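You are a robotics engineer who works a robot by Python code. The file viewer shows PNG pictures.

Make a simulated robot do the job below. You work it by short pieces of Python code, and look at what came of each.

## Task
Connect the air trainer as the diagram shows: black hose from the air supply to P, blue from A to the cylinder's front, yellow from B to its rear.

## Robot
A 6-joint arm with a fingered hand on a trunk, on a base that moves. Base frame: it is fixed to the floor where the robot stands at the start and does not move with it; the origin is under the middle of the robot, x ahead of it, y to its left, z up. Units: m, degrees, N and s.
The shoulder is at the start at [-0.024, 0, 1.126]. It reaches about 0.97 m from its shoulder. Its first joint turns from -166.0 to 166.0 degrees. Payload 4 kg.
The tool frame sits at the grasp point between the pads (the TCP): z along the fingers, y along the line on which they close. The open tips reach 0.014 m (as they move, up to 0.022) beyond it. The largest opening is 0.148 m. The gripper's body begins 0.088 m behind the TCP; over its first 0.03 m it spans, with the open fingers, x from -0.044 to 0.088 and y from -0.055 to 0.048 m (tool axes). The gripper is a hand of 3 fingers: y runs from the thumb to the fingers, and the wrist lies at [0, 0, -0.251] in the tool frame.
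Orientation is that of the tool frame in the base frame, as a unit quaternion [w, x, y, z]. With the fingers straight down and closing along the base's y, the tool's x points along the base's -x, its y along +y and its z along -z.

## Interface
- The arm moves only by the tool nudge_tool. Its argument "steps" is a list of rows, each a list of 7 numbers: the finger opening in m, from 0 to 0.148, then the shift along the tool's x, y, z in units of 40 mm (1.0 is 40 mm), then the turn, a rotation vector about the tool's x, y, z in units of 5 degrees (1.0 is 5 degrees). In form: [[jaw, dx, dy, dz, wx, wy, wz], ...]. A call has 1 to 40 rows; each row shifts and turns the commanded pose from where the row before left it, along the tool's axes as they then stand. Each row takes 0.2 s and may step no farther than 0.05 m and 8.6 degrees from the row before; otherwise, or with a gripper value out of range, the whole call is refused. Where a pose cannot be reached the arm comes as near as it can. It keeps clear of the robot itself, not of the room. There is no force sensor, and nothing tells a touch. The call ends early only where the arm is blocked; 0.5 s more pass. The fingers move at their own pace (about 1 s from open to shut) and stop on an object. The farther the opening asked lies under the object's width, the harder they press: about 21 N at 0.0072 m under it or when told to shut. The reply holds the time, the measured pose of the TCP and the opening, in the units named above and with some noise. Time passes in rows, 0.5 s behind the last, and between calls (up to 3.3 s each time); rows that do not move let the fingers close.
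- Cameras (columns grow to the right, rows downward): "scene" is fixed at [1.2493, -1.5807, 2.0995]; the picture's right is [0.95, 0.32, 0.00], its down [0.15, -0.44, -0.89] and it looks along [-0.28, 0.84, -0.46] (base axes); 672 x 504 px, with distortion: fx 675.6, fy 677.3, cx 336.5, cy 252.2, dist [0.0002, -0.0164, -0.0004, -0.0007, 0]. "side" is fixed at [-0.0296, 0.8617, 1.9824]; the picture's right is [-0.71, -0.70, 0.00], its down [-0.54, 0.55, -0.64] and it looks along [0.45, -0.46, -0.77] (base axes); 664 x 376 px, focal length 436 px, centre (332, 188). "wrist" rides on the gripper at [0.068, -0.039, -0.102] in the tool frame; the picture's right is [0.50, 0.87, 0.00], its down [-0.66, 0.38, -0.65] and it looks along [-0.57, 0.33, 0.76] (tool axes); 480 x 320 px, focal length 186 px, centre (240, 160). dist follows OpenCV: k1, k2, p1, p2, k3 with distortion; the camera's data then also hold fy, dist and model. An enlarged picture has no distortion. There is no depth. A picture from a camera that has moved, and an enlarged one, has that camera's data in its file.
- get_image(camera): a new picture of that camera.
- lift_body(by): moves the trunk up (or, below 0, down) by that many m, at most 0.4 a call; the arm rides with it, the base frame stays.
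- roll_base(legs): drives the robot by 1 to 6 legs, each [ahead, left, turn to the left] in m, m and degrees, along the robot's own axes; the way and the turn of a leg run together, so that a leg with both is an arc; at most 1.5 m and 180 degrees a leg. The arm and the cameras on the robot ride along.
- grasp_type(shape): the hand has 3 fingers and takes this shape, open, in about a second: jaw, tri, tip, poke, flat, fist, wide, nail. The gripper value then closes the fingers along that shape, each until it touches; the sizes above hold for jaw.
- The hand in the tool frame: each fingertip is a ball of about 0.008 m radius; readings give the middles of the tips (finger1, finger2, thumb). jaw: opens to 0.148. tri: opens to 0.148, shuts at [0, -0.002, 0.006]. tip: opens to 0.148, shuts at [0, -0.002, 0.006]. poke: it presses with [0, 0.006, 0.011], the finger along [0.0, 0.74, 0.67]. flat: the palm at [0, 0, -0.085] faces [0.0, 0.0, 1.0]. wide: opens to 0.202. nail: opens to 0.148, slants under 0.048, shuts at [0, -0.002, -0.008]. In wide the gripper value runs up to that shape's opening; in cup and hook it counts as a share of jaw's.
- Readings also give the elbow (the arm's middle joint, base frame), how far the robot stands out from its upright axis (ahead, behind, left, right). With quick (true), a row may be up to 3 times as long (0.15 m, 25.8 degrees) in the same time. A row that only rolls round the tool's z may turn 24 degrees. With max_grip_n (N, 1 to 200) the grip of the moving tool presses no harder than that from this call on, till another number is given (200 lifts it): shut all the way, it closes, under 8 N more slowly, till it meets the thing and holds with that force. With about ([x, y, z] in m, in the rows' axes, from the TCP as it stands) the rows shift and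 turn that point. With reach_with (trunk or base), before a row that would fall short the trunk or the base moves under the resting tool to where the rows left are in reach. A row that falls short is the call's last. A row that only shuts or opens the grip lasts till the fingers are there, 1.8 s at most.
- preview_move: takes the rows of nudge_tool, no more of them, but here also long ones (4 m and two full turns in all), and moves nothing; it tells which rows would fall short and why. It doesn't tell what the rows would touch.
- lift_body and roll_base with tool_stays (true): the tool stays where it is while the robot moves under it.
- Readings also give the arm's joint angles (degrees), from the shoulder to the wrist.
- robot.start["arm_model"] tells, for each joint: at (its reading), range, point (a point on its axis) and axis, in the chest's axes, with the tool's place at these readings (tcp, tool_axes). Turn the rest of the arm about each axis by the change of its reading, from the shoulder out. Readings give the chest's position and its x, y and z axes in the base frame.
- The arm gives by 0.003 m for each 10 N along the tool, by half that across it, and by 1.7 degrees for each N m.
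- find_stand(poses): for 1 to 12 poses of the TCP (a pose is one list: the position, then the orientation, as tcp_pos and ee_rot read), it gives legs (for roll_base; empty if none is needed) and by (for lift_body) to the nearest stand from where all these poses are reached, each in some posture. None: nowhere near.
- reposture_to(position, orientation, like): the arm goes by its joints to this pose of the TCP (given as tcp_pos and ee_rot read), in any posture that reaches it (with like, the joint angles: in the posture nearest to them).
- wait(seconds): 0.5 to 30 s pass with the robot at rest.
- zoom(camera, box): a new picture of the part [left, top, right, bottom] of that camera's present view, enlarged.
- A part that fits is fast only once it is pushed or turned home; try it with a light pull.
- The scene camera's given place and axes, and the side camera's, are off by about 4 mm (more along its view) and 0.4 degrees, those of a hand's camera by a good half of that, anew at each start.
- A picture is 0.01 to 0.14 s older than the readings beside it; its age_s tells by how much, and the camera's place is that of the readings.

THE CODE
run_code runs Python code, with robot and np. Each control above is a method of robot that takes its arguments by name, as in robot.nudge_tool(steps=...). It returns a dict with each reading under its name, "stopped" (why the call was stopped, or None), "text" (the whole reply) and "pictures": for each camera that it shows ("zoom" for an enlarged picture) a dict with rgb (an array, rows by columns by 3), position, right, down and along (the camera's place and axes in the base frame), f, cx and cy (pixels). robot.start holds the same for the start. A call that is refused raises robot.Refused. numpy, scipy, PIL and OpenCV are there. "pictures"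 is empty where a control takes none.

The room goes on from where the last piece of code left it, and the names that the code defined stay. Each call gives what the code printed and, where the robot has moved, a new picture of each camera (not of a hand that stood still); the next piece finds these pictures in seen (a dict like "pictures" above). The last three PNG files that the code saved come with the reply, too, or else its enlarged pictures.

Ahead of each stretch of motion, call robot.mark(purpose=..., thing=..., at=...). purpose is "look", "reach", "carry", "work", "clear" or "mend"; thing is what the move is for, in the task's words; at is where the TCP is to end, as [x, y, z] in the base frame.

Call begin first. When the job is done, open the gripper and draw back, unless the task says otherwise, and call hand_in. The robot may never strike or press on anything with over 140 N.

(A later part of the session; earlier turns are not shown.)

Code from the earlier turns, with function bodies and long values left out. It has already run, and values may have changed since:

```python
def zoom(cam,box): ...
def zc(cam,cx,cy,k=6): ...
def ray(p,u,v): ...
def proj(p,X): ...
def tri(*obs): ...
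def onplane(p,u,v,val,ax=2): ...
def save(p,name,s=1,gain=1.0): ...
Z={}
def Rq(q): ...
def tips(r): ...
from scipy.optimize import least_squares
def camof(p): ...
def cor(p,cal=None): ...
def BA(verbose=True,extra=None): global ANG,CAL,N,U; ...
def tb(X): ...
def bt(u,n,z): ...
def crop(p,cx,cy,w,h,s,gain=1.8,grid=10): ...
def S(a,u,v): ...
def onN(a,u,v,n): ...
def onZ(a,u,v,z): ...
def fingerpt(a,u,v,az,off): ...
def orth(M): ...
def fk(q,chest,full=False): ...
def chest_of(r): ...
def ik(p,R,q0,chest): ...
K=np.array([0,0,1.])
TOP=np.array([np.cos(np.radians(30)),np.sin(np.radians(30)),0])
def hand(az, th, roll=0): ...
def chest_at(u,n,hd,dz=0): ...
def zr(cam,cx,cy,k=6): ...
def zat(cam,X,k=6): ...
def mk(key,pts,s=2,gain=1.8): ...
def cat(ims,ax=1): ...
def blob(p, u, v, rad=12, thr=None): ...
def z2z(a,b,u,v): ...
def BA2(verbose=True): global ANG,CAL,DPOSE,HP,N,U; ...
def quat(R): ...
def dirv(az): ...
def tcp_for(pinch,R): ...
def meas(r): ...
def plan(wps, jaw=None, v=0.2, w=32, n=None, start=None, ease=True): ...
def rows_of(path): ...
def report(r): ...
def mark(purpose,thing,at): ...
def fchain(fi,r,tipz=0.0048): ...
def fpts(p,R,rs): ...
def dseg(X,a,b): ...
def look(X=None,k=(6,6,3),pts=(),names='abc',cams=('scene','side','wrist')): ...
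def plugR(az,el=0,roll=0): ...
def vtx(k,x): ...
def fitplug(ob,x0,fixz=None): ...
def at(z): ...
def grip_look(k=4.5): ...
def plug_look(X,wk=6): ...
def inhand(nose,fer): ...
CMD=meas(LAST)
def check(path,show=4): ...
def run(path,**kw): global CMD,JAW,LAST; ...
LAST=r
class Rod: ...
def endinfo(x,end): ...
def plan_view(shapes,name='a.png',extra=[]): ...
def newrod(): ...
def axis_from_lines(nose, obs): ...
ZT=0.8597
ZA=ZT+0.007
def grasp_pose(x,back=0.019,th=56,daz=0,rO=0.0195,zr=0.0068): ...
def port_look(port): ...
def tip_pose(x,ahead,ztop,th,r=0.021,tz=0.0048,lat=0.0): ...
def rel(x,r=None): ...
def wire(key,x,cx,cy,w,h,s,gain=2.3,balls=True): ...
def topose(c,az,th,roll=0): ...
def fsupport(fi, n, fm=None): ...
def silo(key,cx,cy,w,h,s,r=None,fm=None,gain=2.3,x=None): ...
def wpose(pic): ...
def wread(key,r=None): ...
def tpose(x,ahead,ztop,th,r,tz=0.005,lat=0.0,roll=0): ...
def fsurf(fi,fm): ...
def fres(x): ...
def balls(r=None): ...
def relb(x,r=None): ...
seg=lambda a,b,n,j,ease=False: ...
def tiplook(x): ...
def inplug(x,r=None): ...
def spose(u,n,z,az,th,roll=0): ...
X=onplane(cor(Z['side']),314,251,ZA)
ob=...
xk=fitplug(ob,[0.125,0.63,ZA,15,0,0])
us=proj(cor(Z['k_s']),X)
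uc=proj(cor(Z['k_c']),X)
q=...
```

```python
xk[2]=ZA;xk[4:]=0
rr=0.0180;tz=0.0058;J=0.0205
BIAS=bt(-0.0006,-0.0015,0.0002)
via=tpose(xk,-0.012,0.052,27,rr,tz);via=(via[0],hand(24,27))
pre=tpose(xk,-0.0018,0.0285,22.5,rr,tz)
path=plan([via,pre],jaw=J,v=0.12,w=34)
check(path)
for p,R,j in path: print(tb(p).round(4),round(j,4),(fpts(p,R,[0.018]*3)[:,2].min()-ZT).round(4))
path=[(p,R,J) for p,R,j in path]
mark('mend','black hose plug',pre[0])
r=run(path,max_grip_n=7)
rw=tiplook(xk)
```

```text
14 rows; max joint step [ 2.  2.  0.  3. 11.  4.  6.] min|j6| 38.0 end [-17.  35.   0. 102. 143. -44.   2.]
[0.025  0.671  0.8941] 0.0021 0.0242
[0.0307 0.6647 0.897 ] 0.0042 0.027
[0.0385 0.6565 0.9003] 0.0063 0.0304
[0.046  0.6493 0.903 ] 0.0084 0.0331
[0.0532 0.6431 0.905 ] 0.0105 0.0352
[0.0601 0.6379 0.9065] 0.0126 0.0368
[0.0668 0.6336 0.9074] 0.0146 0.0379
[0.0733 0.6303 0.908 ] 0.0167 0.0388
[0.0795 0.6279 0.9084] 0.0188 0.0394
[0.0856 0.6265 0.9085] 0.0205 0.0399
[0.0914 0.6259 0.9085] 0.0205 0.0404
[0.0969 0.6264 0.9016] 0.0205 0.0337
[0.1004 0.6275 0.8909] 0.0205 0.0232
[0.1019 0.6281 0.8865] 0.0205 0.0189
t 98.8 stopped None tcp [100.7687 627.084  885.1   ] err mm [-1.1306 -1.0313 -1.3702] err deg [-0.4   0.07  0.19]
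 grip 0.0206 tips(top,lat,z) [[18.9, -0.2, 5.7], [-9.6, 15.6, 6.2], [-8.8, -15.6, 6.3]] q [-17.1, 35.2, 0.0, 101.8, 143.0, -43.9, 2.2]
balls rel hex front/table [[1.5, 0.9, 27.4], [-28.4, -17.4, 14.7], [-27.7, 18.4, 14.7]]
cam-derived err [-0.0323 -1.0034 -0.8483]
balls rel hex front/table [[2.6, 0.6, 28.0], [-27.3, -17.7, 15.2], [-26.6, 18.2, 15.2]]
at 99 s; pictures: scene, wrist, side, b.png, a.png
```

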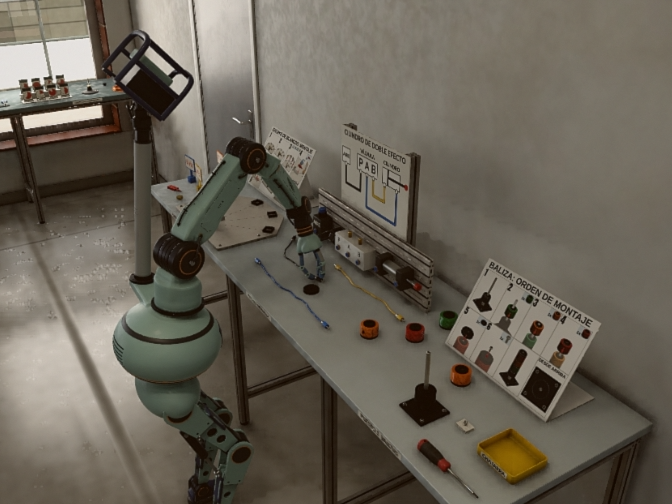

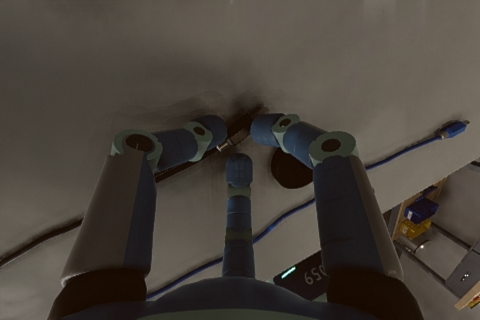

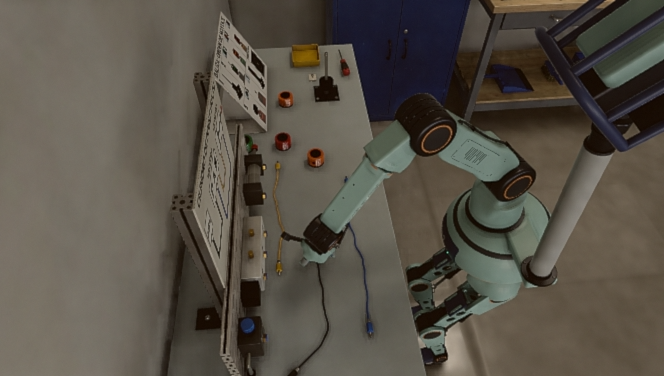

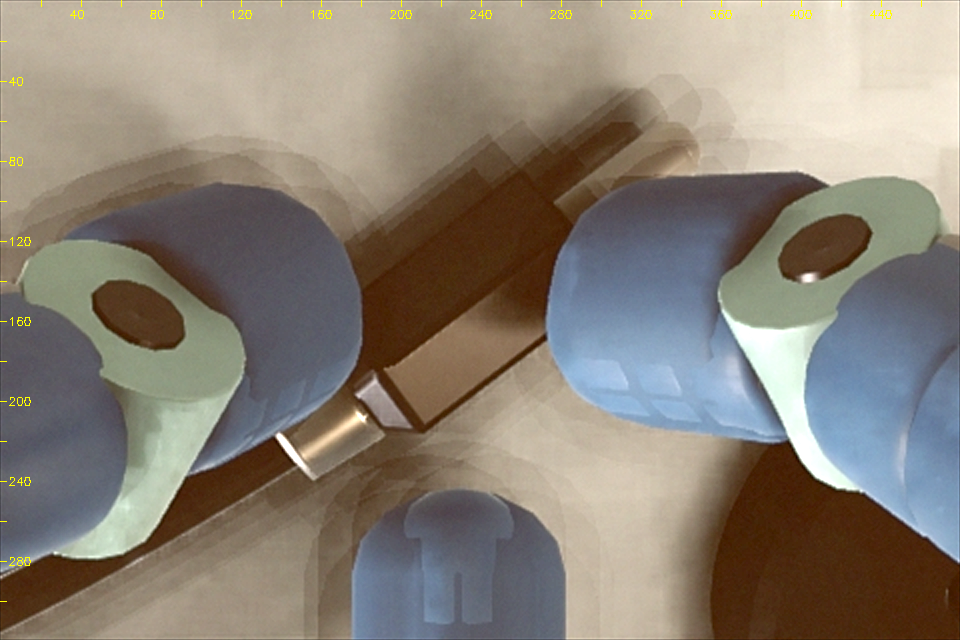

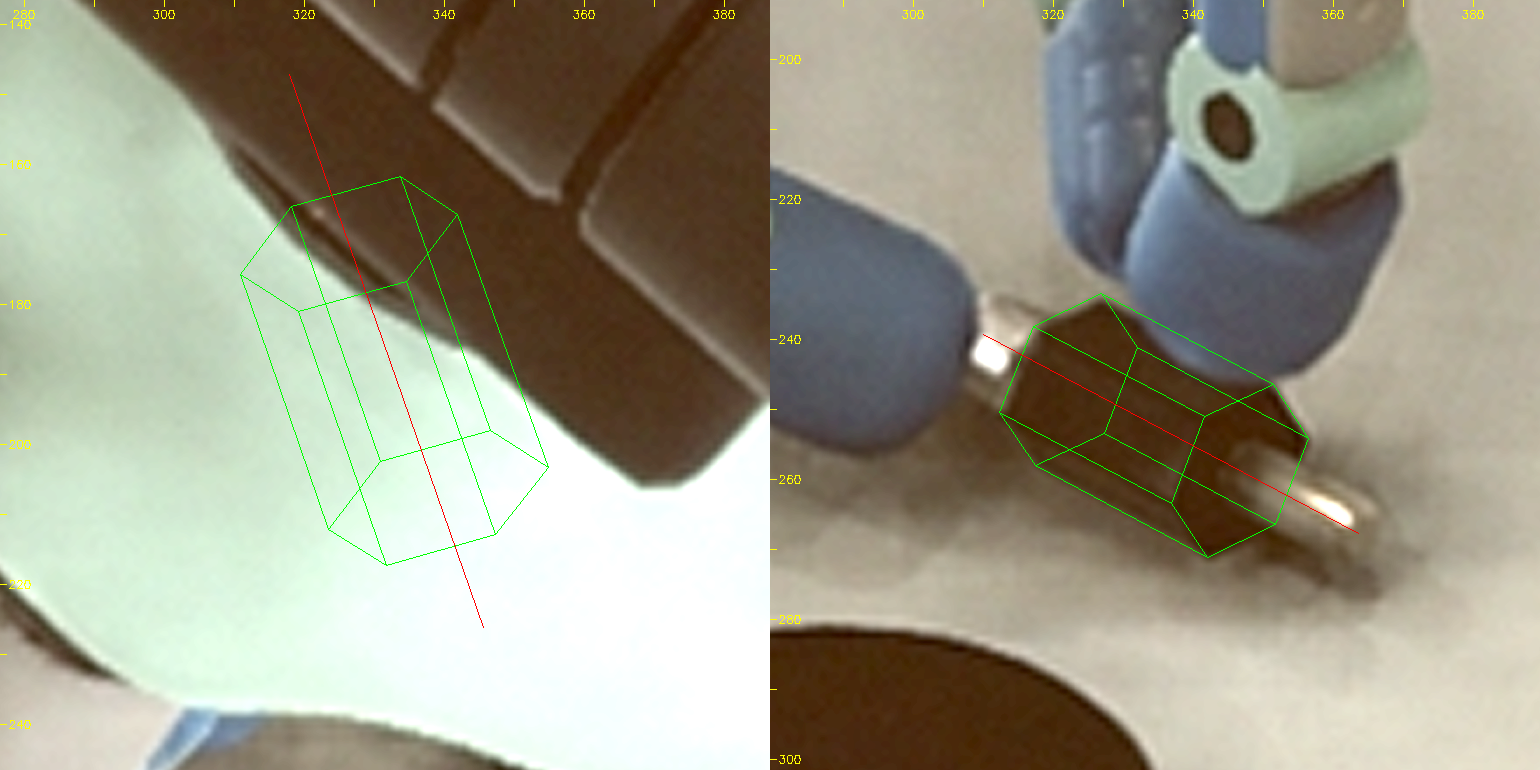

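```python
ob=[('k_w',vtx(0,0),264,86),('k_w',vtx(1,-0.022),190,183),('k_w',vtx(2,-0.022),212,216),('k_w',np.array([-0.033,0,0]),146,220),('k_w',np.array([0.015,0,0]),346,71)]
x3=fitplug(ob,xk,ZA);relb(x3,rw)
X=bt(*xk[:3])-dirv(xk[3])*0.01;uc=proj(cor(Z['k_c']),X)
save(cat([silo('k_c',int(uc[0])-10,int(uc[1])-15,120,100,6,r=LAST),silo('k_c',int(uc[0])-10,int(uc[1])-15,120,100,6,r=rw)]),'a.png')
save(silo('k_w',240,160,480,320,3,r=rw,x=x3),'b.png')
```

```text
fit [ 0.1225  0.6328  0.8663 12.6317  0.0072 -1.9087] rms 0.98
balls rel hex front/table [[1.2, -0.7, 28.0], [-28.6, -19.1, 15.2], [-28.1, 16.7, 15.2]]
at 99 s; pictures: a.png, b.png
```

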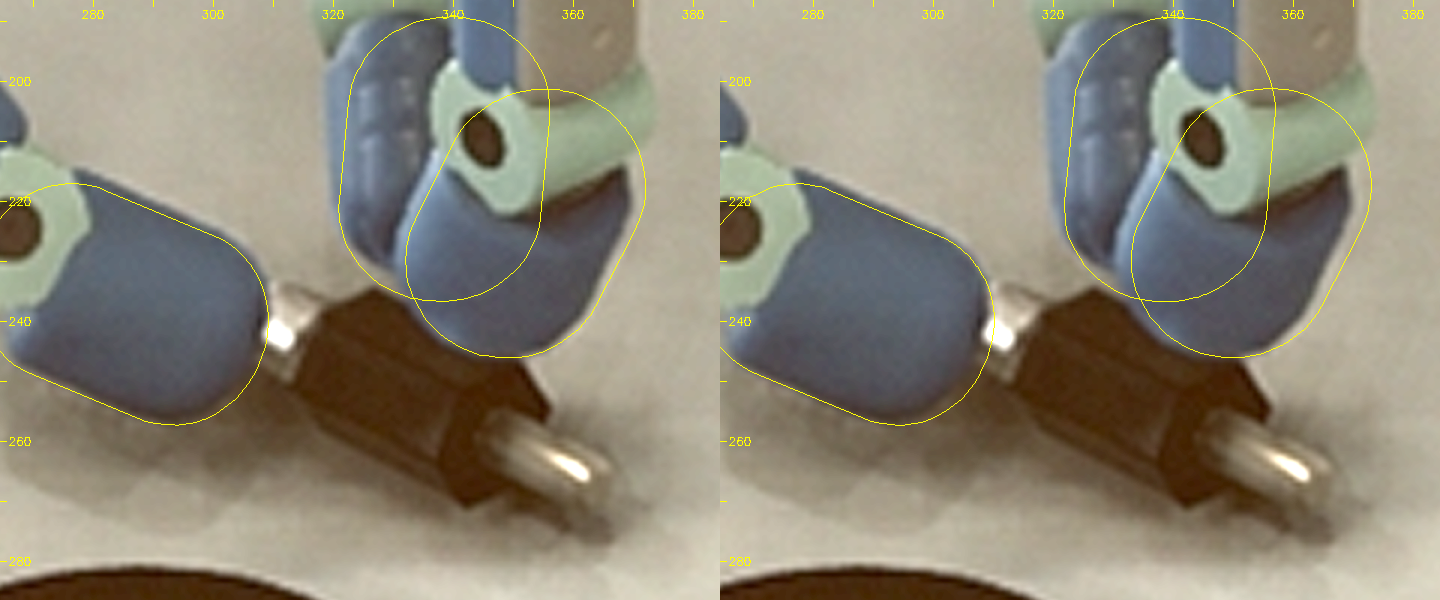

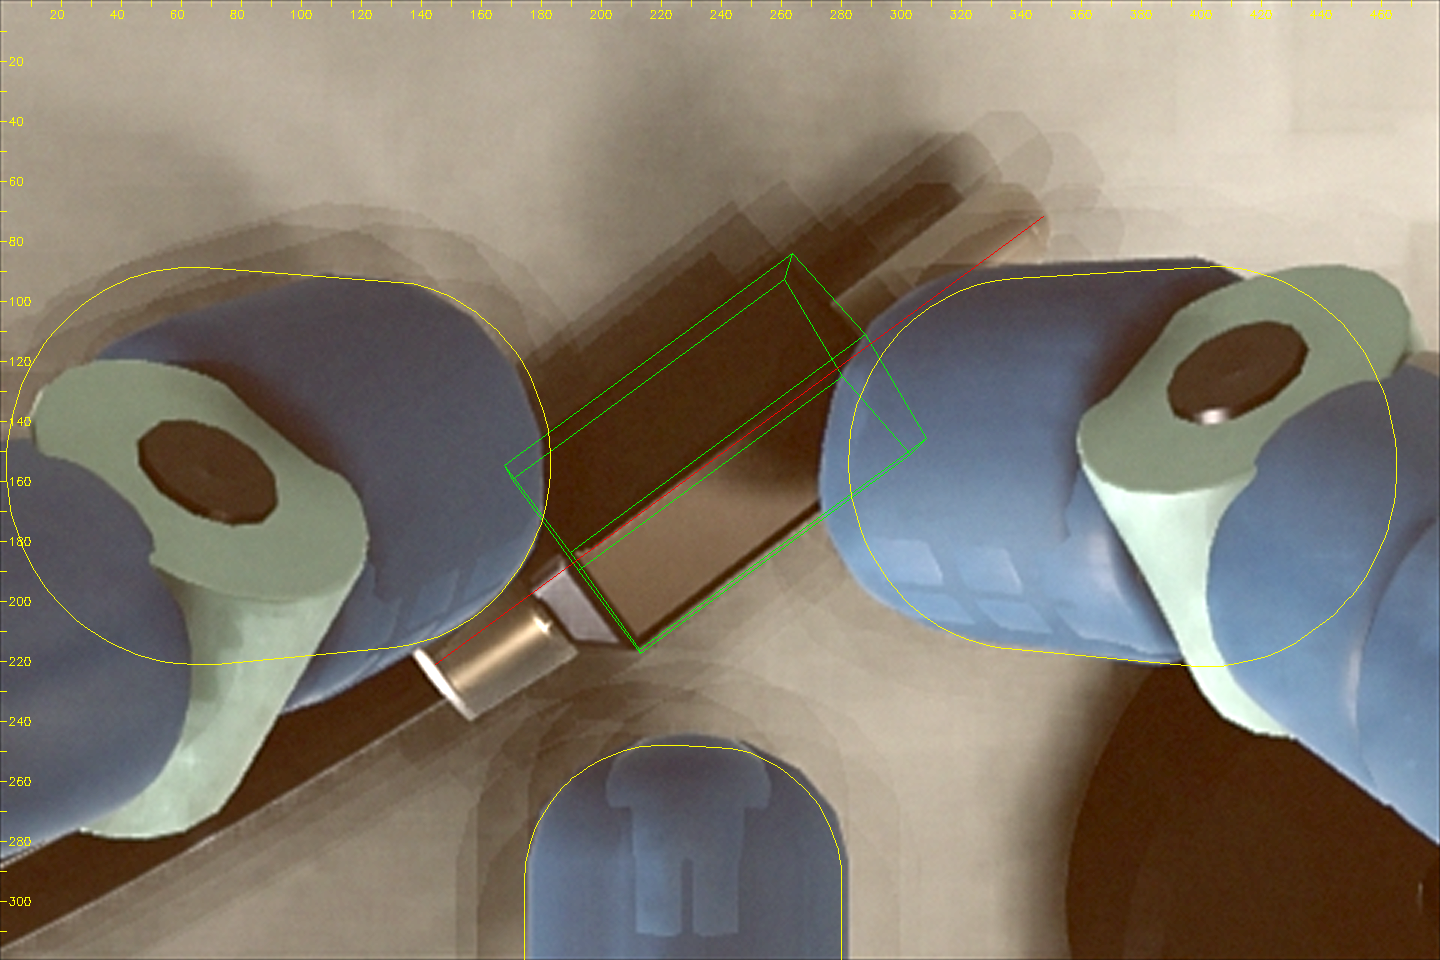

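```python
def dpose(base,az,fwd,up,th,lat=0.0,pt=None):
    # move the top fingertip of pose base by (fwd,lat,up), and take the tilt th
    pt=0.018*TOP+0.0058*K if pt is None else pt
    c=base[0]+base[1]@pt+dirv(az)*fwd+dirv(az+90)*lat+K*up;R=hand(az,th)
    return c-R@pt,R
B0=CMD;az=xk[3]
wB=dpose(B0,az,0.0013,-0.0035,22.5,0.0005);wC=dpose(B0,az,0.0015,-0.0079,22.5,0.0005);wD=dpose(B0,az,0.0045,-0.0081,22.5,0.0005)
path=seg(CMD,wB,1,J)+seg(wB,wC,3,J)+seg(wC,wD,2,J)
check(path)
mark('mend','black hose plug',path[-1][0])
r=run(path)
rw=tiplook(xk)
```

```text
6 rows; max joint step [0. 1. 0. 0. 0. 0. 0.] min|j6| 43.0 end [-16.  36.   0. 101. 142. -43.   3.]
t 100.4 stopped None tcp [106.5178 628.6196 878.9   ] err mm [ 0.3413 -0.9808  0.5298] err deg [-0.19 -0.21  0.33]
 grip 0.0214 tips(top,lat,z) [[18.0, 0.7, 5.2], [-9.6, 15.6, 6.2], [-8.8, -15.6, 6.3]] q [-16.6, 36.1, 0.0, 101.7, 142.3, -43.1, 2.6]
balls rel hex front/table [[6.3, 0.2, 21.4], [-22.3, -17.2, 8.4], [-21.8, 18.7, 8.5]]
cam-derived err [-0.3803 -1.0813  0.4564]
balls rel hex front/table [[5.6, 0.3, 21.3], [-23.1, -17.2, 8.4], [-22.5, 18.7, 8.4]]
at 100 s; pictures: scene, wrist, side, b.png, a.png
```

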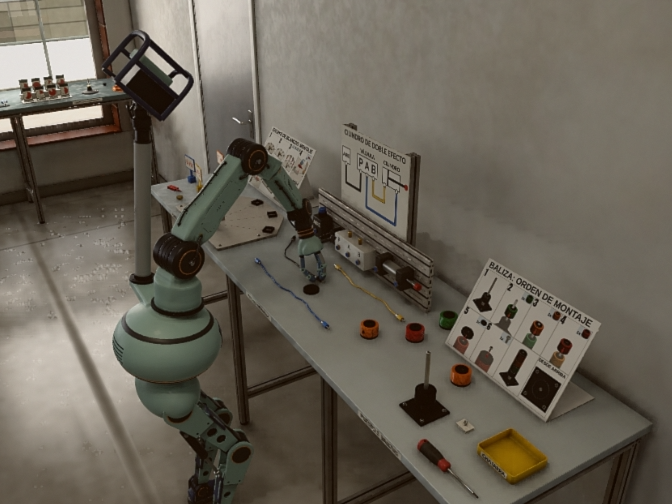

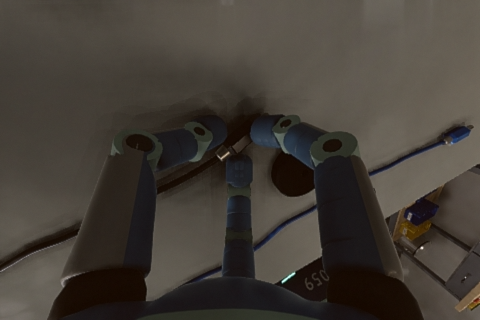

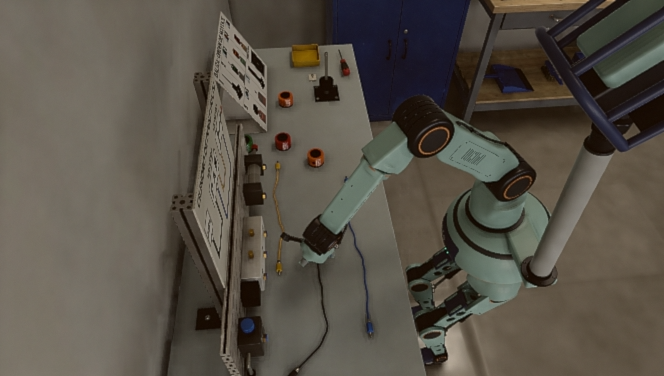

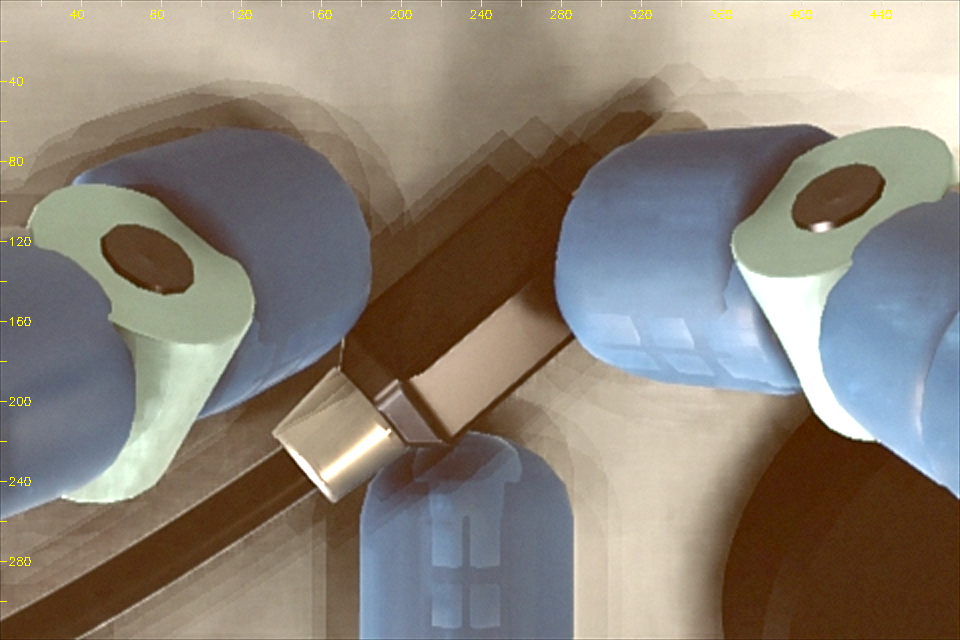

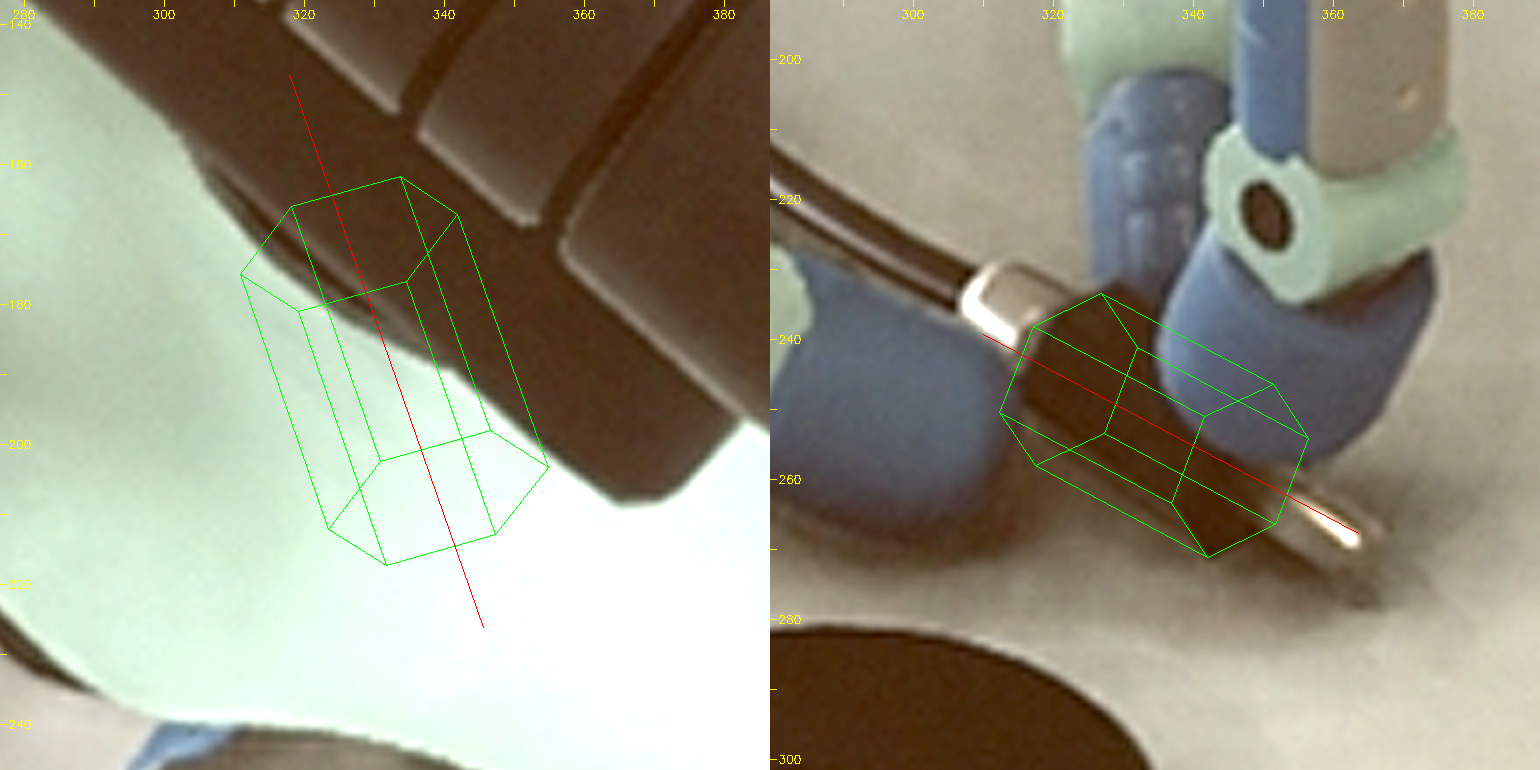

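```python
obw=[('k_w',vtx(0,0),270,83),('k_w',vtx(1,-0.022),200,189),('k_w',vtx(2,-0.022),224,219),('k_w',vtx(0,-0.022),172,168),('k_w',np.array([-0.033,0,0]),152,233),('k_w',np.array([-0.025,0,0]),184,202)]
obc=[('k_c',vtx(1,-0.022),330,231.5),('k_c',vtx(2,-0.022),320,236.5),('k_c',vtx(3,-0.022),315.3,248.5),('k_c',vtx(4,0),342.5,271),('k_c',vtx(3,0),338.5,263.5),('k_c',np.array([-0.033,0,0]),311,233.5)]
def fittip(ob,x0):
    # plug resting on its front bottom edge: u,n of that edge, az, el
    def full(y):
        e=np.radians(y[3]);c=bt(y[0],y[1],ZT+0.007*np.cos(e))-dirv(y[2])*0.007*np.sin(e);c=tb(c);return np.array([c[0],c[1],c[2],y[2],y[3],0])
    def f(y):
        x=full(y);o=bt(*x[:3]);R=plugR(*x[3:6]);r=[]
        for a,m,u,v in ob: r+=list(proj(cor(Z[a]),o+R@m)-[u,v])
        return np.array(r)
    s=least_squares(f,[x0[0],x0[1],x0[3],-8],x_scale=[.001,.001,1,1]);print('pivot',s.x,'rms',np.sqrt((s.fun**2).mean()).round(2));return full(s.x)
x2=fittip(obc,xk);inplug(x2);x3=fittip(obw,xk);inplug(x3,rw)
X=bt(*xk[:3])-dirv(xk[3])*0.01;uc=proj(cor(Z['k_c']),X)
save(silo('k_c',int(uc[0])-10,int(uc[1])-10,130,100,9,r=LAST,x=x2,gain=3),'a.png')
save(silo('k_w',240,160,480,320,3,r=rw,x=x3),'b.png')
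```

```text
pivot [ 0.1219  0.6316 13.3291 -7.1464] rms 0.69
balls in plug frame [[3.1, -0.1, 15.0], [-23.9, -17.3, -1.5], [-23.0, 18.6, -1.3]]
pivot [ 0.1226  0.6326 14.2217 -4.73  ] rms 2.44
balls in plug frame [[2.3, -1.0, 14.6], [-25.7, -17.7, -0.7], [-24.2, 18.2, -0.6]]
at 100 s; pictures: a.png, b.png
```

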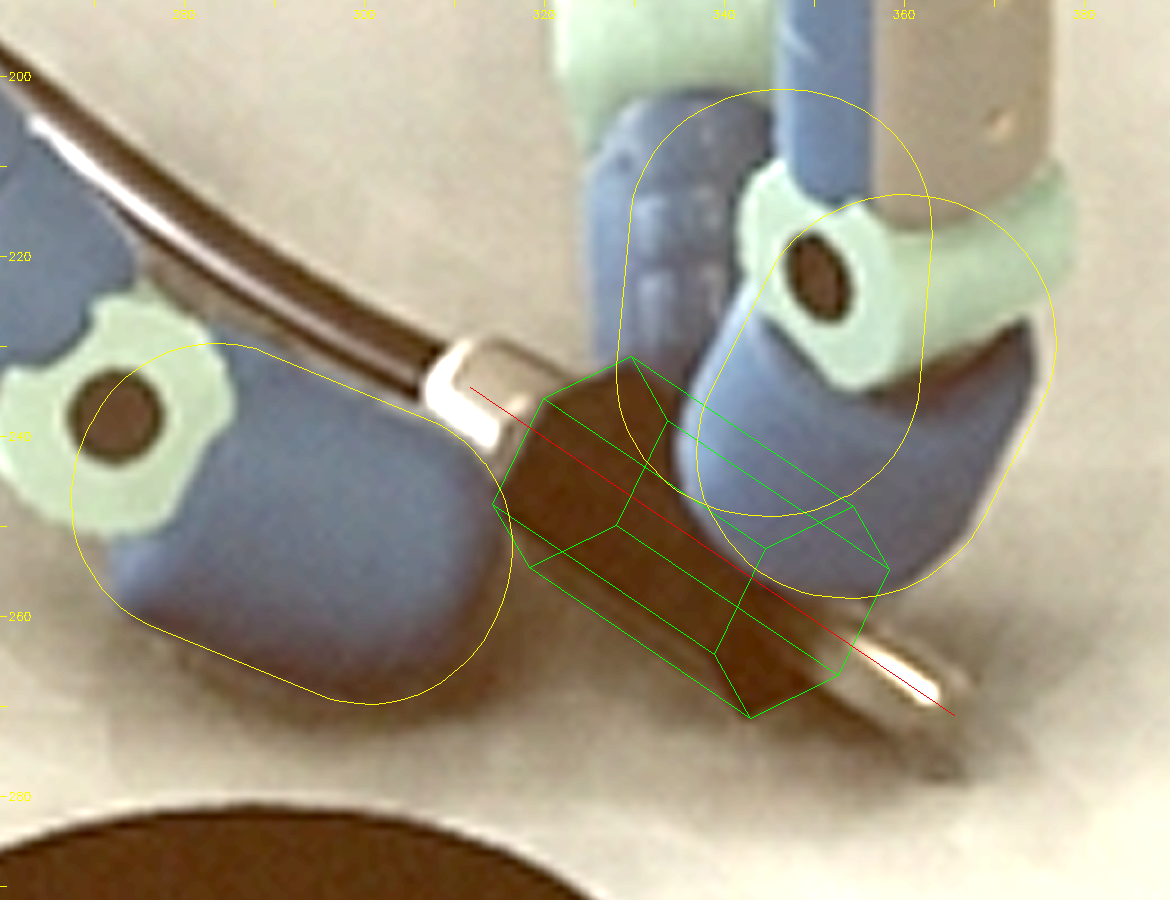

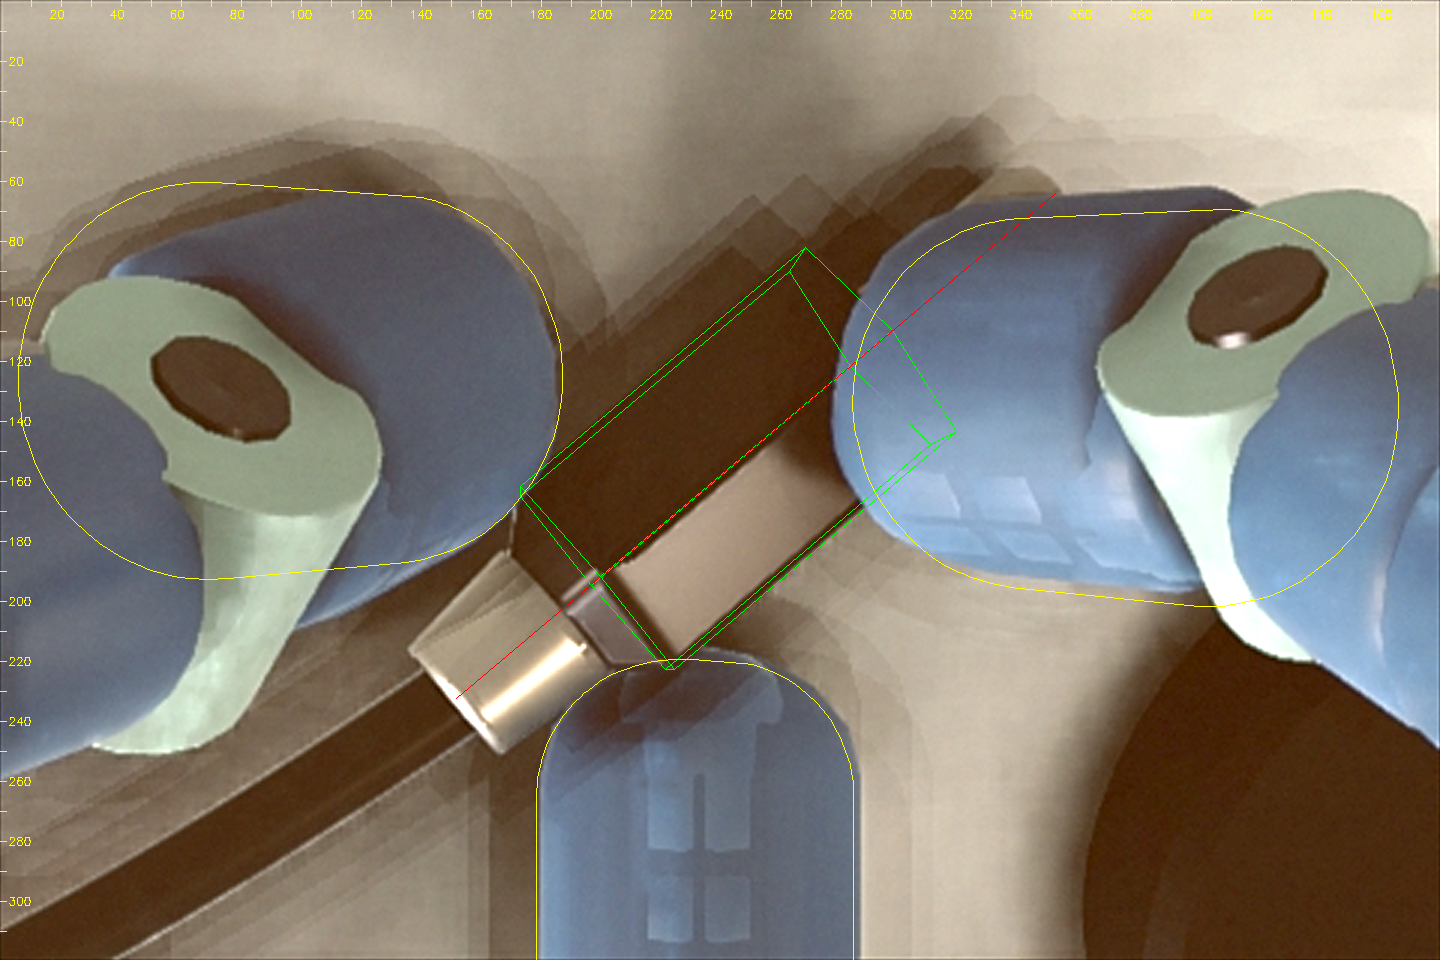

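```python
w1=dpose(B0,az,0.0052,-0.0093,20.7,0.0003);w2=dpose(B0,az,0.0100,-0.0095,20.7,0.0003)
path=seg(CMD,w1,1,J)+seg(w1,w2,3,J)
check(path)
mark('mend','black hose plug',path[-1][0])
r=run(path)
rw=tiplook(xk)
```

```text
4 rows; max joint step [1. 0. 0. 0. 2. 1. 2.] min|j6| 42.0 end [-15.  36.   0. 102. 145. -42.  -0.]
t 101.4 stopped None tcp [109.6675 628.1198 878.1   ] err mm [-1.8788 -2.4962  0.537 ] err deg [-0.07  0.11  0.36]
 grip 0.0211 tips(top,lat,z) [[18.1, -0.4, 6.0], [-9.6, 15.6, 6.2], [-8.8, -15.6, 6.3]] q [-15.1, 35.5, 0.0, 102.2, 144.5, -41.2, -0.3]
balls rel hex front/table [[9.8, 0.2, 19.2], [-19.8, -18.4, 7.8], [-19.2, 17.5, 8.0]]
cam-derived err [-0.3867 -2.1671 -0.0406]
balls rel hex front/table [[11.3, 0.1, 18.6], [-18.3, -18.4, 7.3], [-17.6, 17.5, 7.4]]
at 102 s; pictures: scene, wrist, side, b.png, a.png
```

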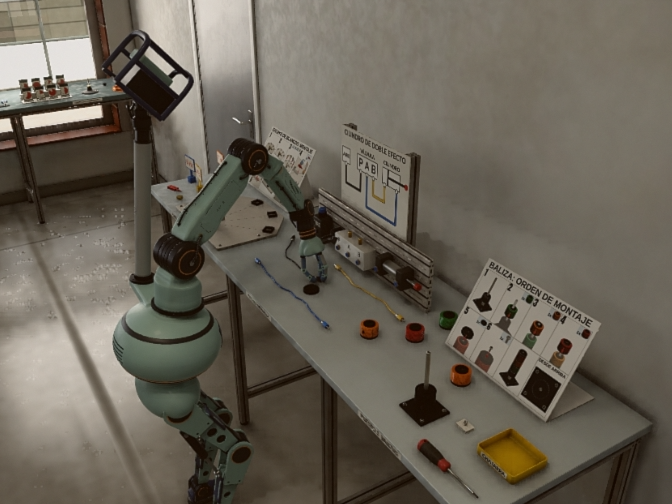

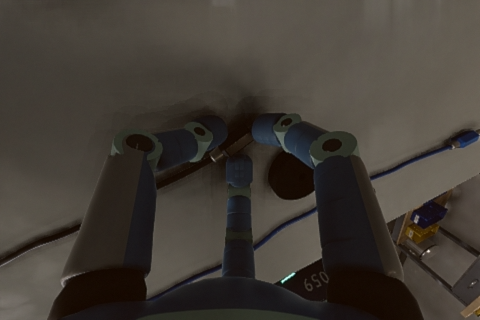

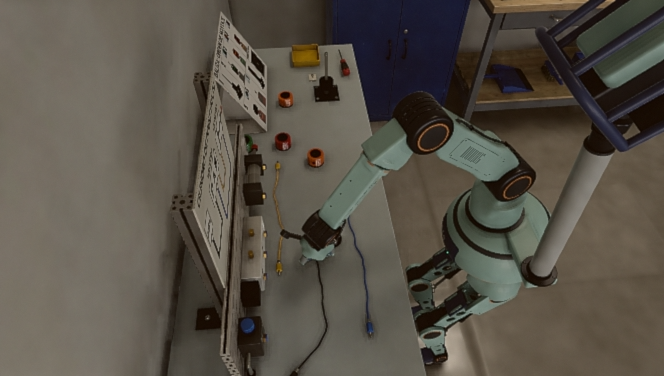

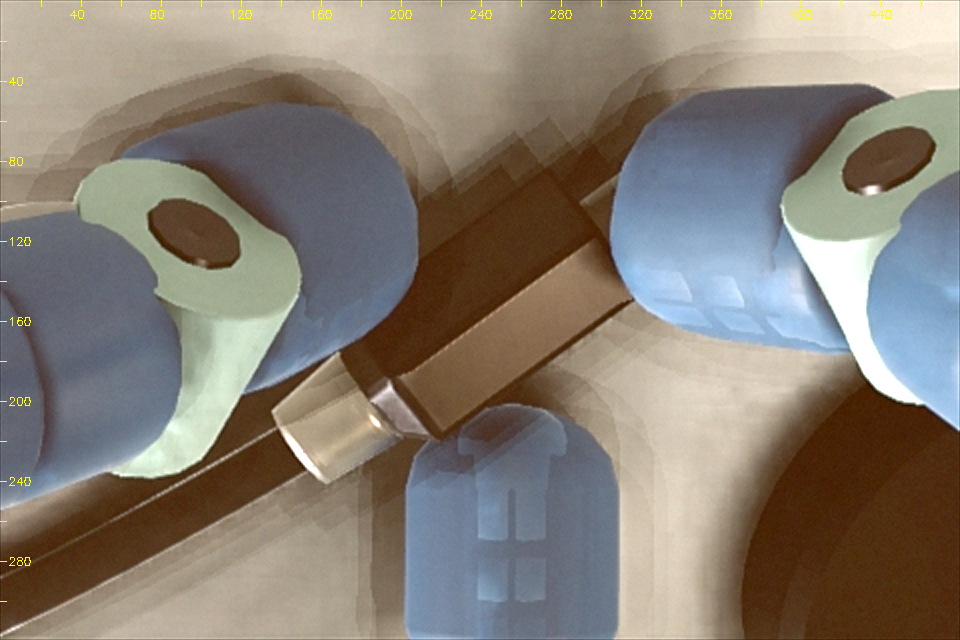

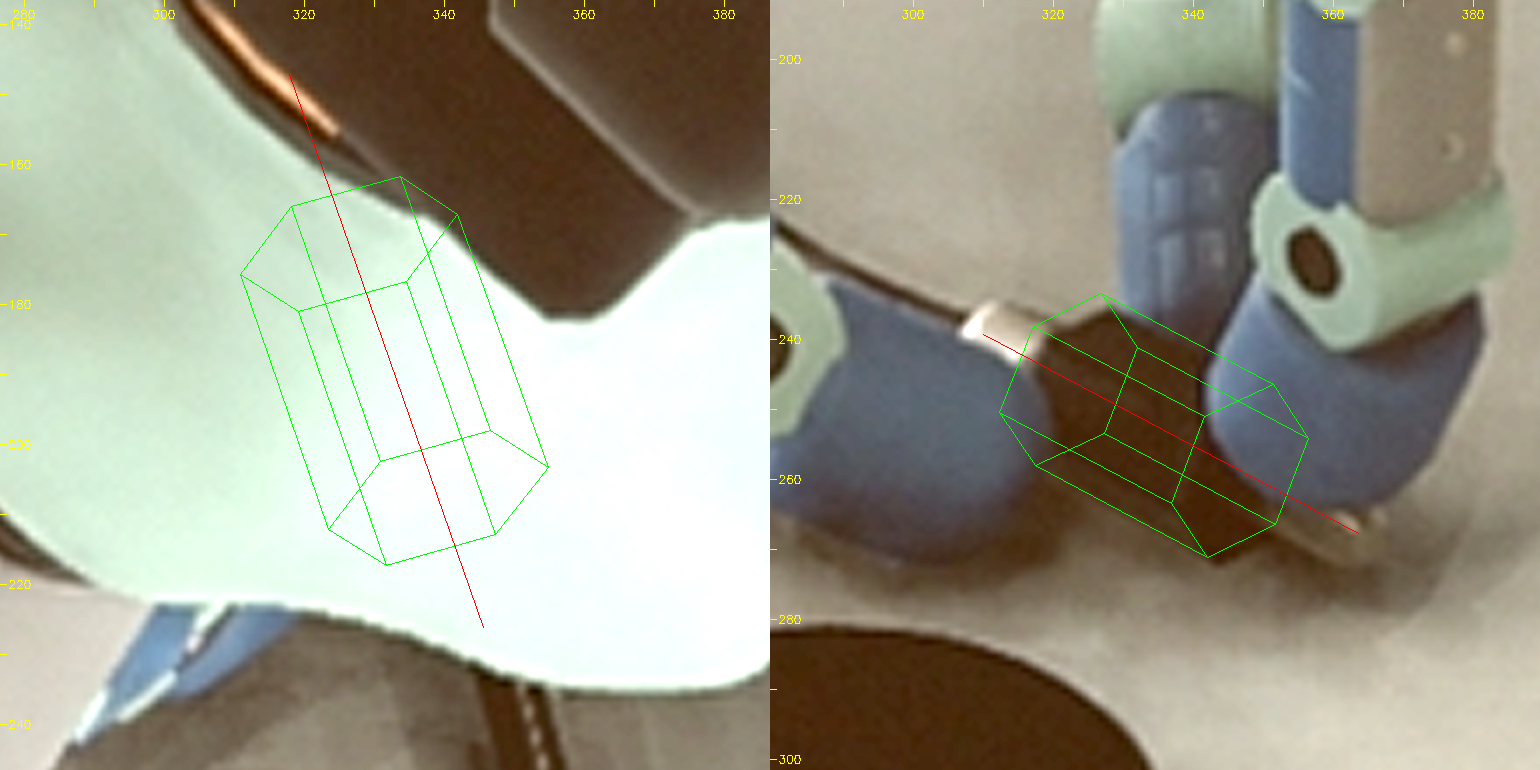

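```python
Z['d0_c']=Z['k_c'];Z['d0_w']=Z['k_w'];D0=(dict(LAST),CMD,rw)
obc=[('k_c',vtx(1,-0.022),329,235),('k_c',vtx(2,-0.022),319.5,239.3),('k_c',vtx(4,0),343.5,272),('k_c',np.array([0.015,0,0]),365.5,268)]
xk=fitplug(obc,xk,ZA);xk[2]=ZA;xk[4:]=0;xk[3]=13.0
def sidepose(x,ahead,z,th,lat=0.0,r=0.018):
    R=hand(x[3],th);c=bt(x[0],x[1],ZT+z)+dirv(x[3])*ahead+dirv(x[3]+90)*lat
    return c-R@(-0.5*r*TOP+0.0062*K)-BIAS,R
rel(xk);rel(xk,rw)
print('cmd-based',((CMD[0]+BIAS+np.array(LAST['fingertips'])@CMD[1].T-bt(xk[0],xk[1],ZT))@plugR(xk[3])*1000).round(1).tolist())
w1=sidepose(xk,-0.0215,0.0115,31);w2=sidepose(xk,-0.0285,0.0105,35);w3=sidepose(xk,-0.0285,0.0055,35)
path=seg(CMD,w1,2,J)+seg(w1,w2,2,J)+seg(w2,w3,2,J)
check(path)
mark('mend','black hose plug',path[-1][0])
r=run(path)
rw=tiplook(xk);rel(xk);rel(xk,rw)
print('cmd-based',((CMD[0]+BIAS+np.array(LAST['fingertips'])@CMD[1].T-bt(xk[0],xk[1],ZT))@plugR(xk[3])*1000).round(1).tolist())
X=bt(*xk[:3])-dirv(xk[3])*0.01;uc=proj(cor(Z['k_c']),X)
save(silo('k_c',int(uc[0])-20,int(uc[1])-10,130,100,9,r=LAST,x=xk,gain=3),'c.png')
```

```text
fit [ 0.1231  0.6316  0.8667 13.4532  0.1219 -2.85  ] rms 0.28
tips rel hex front/table [[5.2, 0.1, 19.2], [-20.7, -16.0, 9.2], [-20.0, 15.2, 9.4]]
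tips rel hex front/table [[6.7, 0.1, 18.5], [-19.2, -16.0, 8.7], [-18.4, 15.2, 8.8]]
cmd-based [[6.6, 0.7, 18.9], [-19.3, -15.2, 8.9], [-18.4, 15.9, 9.1]]
6 rows; max joint step [2. 1. 0. 1. 6. 4. 7.] min|j6| 45.0 end [-22.  40.   0. 100. 129. -52.  18.]
t 103.2 stopped None tcp [ 98.8609 626.4057 878.5   ] err mm [-0.8303 -1.1443  3.2591] err deg [0.16 0.27 0.23]
 grip 0.0206 tips(top,lat,z) [[18.1, -0.4, 6.0], [-8.8, 16.3, 6.0], [-8.1, -14.1, 5.3]] q [-22.5, 39.7, 0.0, 100.6, 129.3, -51.5, 18.0]
balls rel hex front/table [[-3.7, 0.9, 24.9], [-29.1, -18.2, 7.2], [-29.1, 16.9, 8.3]]
cam-derived err [-0.5008 -0.849   2.2335]
balls rel hex front/table [[-3.3, 1.1, 23.9], [-28.7, -18.0, 6.2], [-28.7, 17.1, 7.2]]
tips rel hex front/table [[-6.5, 0.9, 24.2], [-28.6, -15.9, 8.8], [-28.6, 14.5, 9.9]]
tips rel hex front/table [[-6.1, 1.1, 23.2], [-28.2, -15.7, 7.8], [-28.2, 14.7, 8.8]]
cmd-based [[-6.4, 0.4, 21.2], [-28.5, -16.3, 5.8], [-28.3, 14.1, 6.7]]
at 103 s; pictures: scene, wrist, side, b.png, a.png, c.png
```

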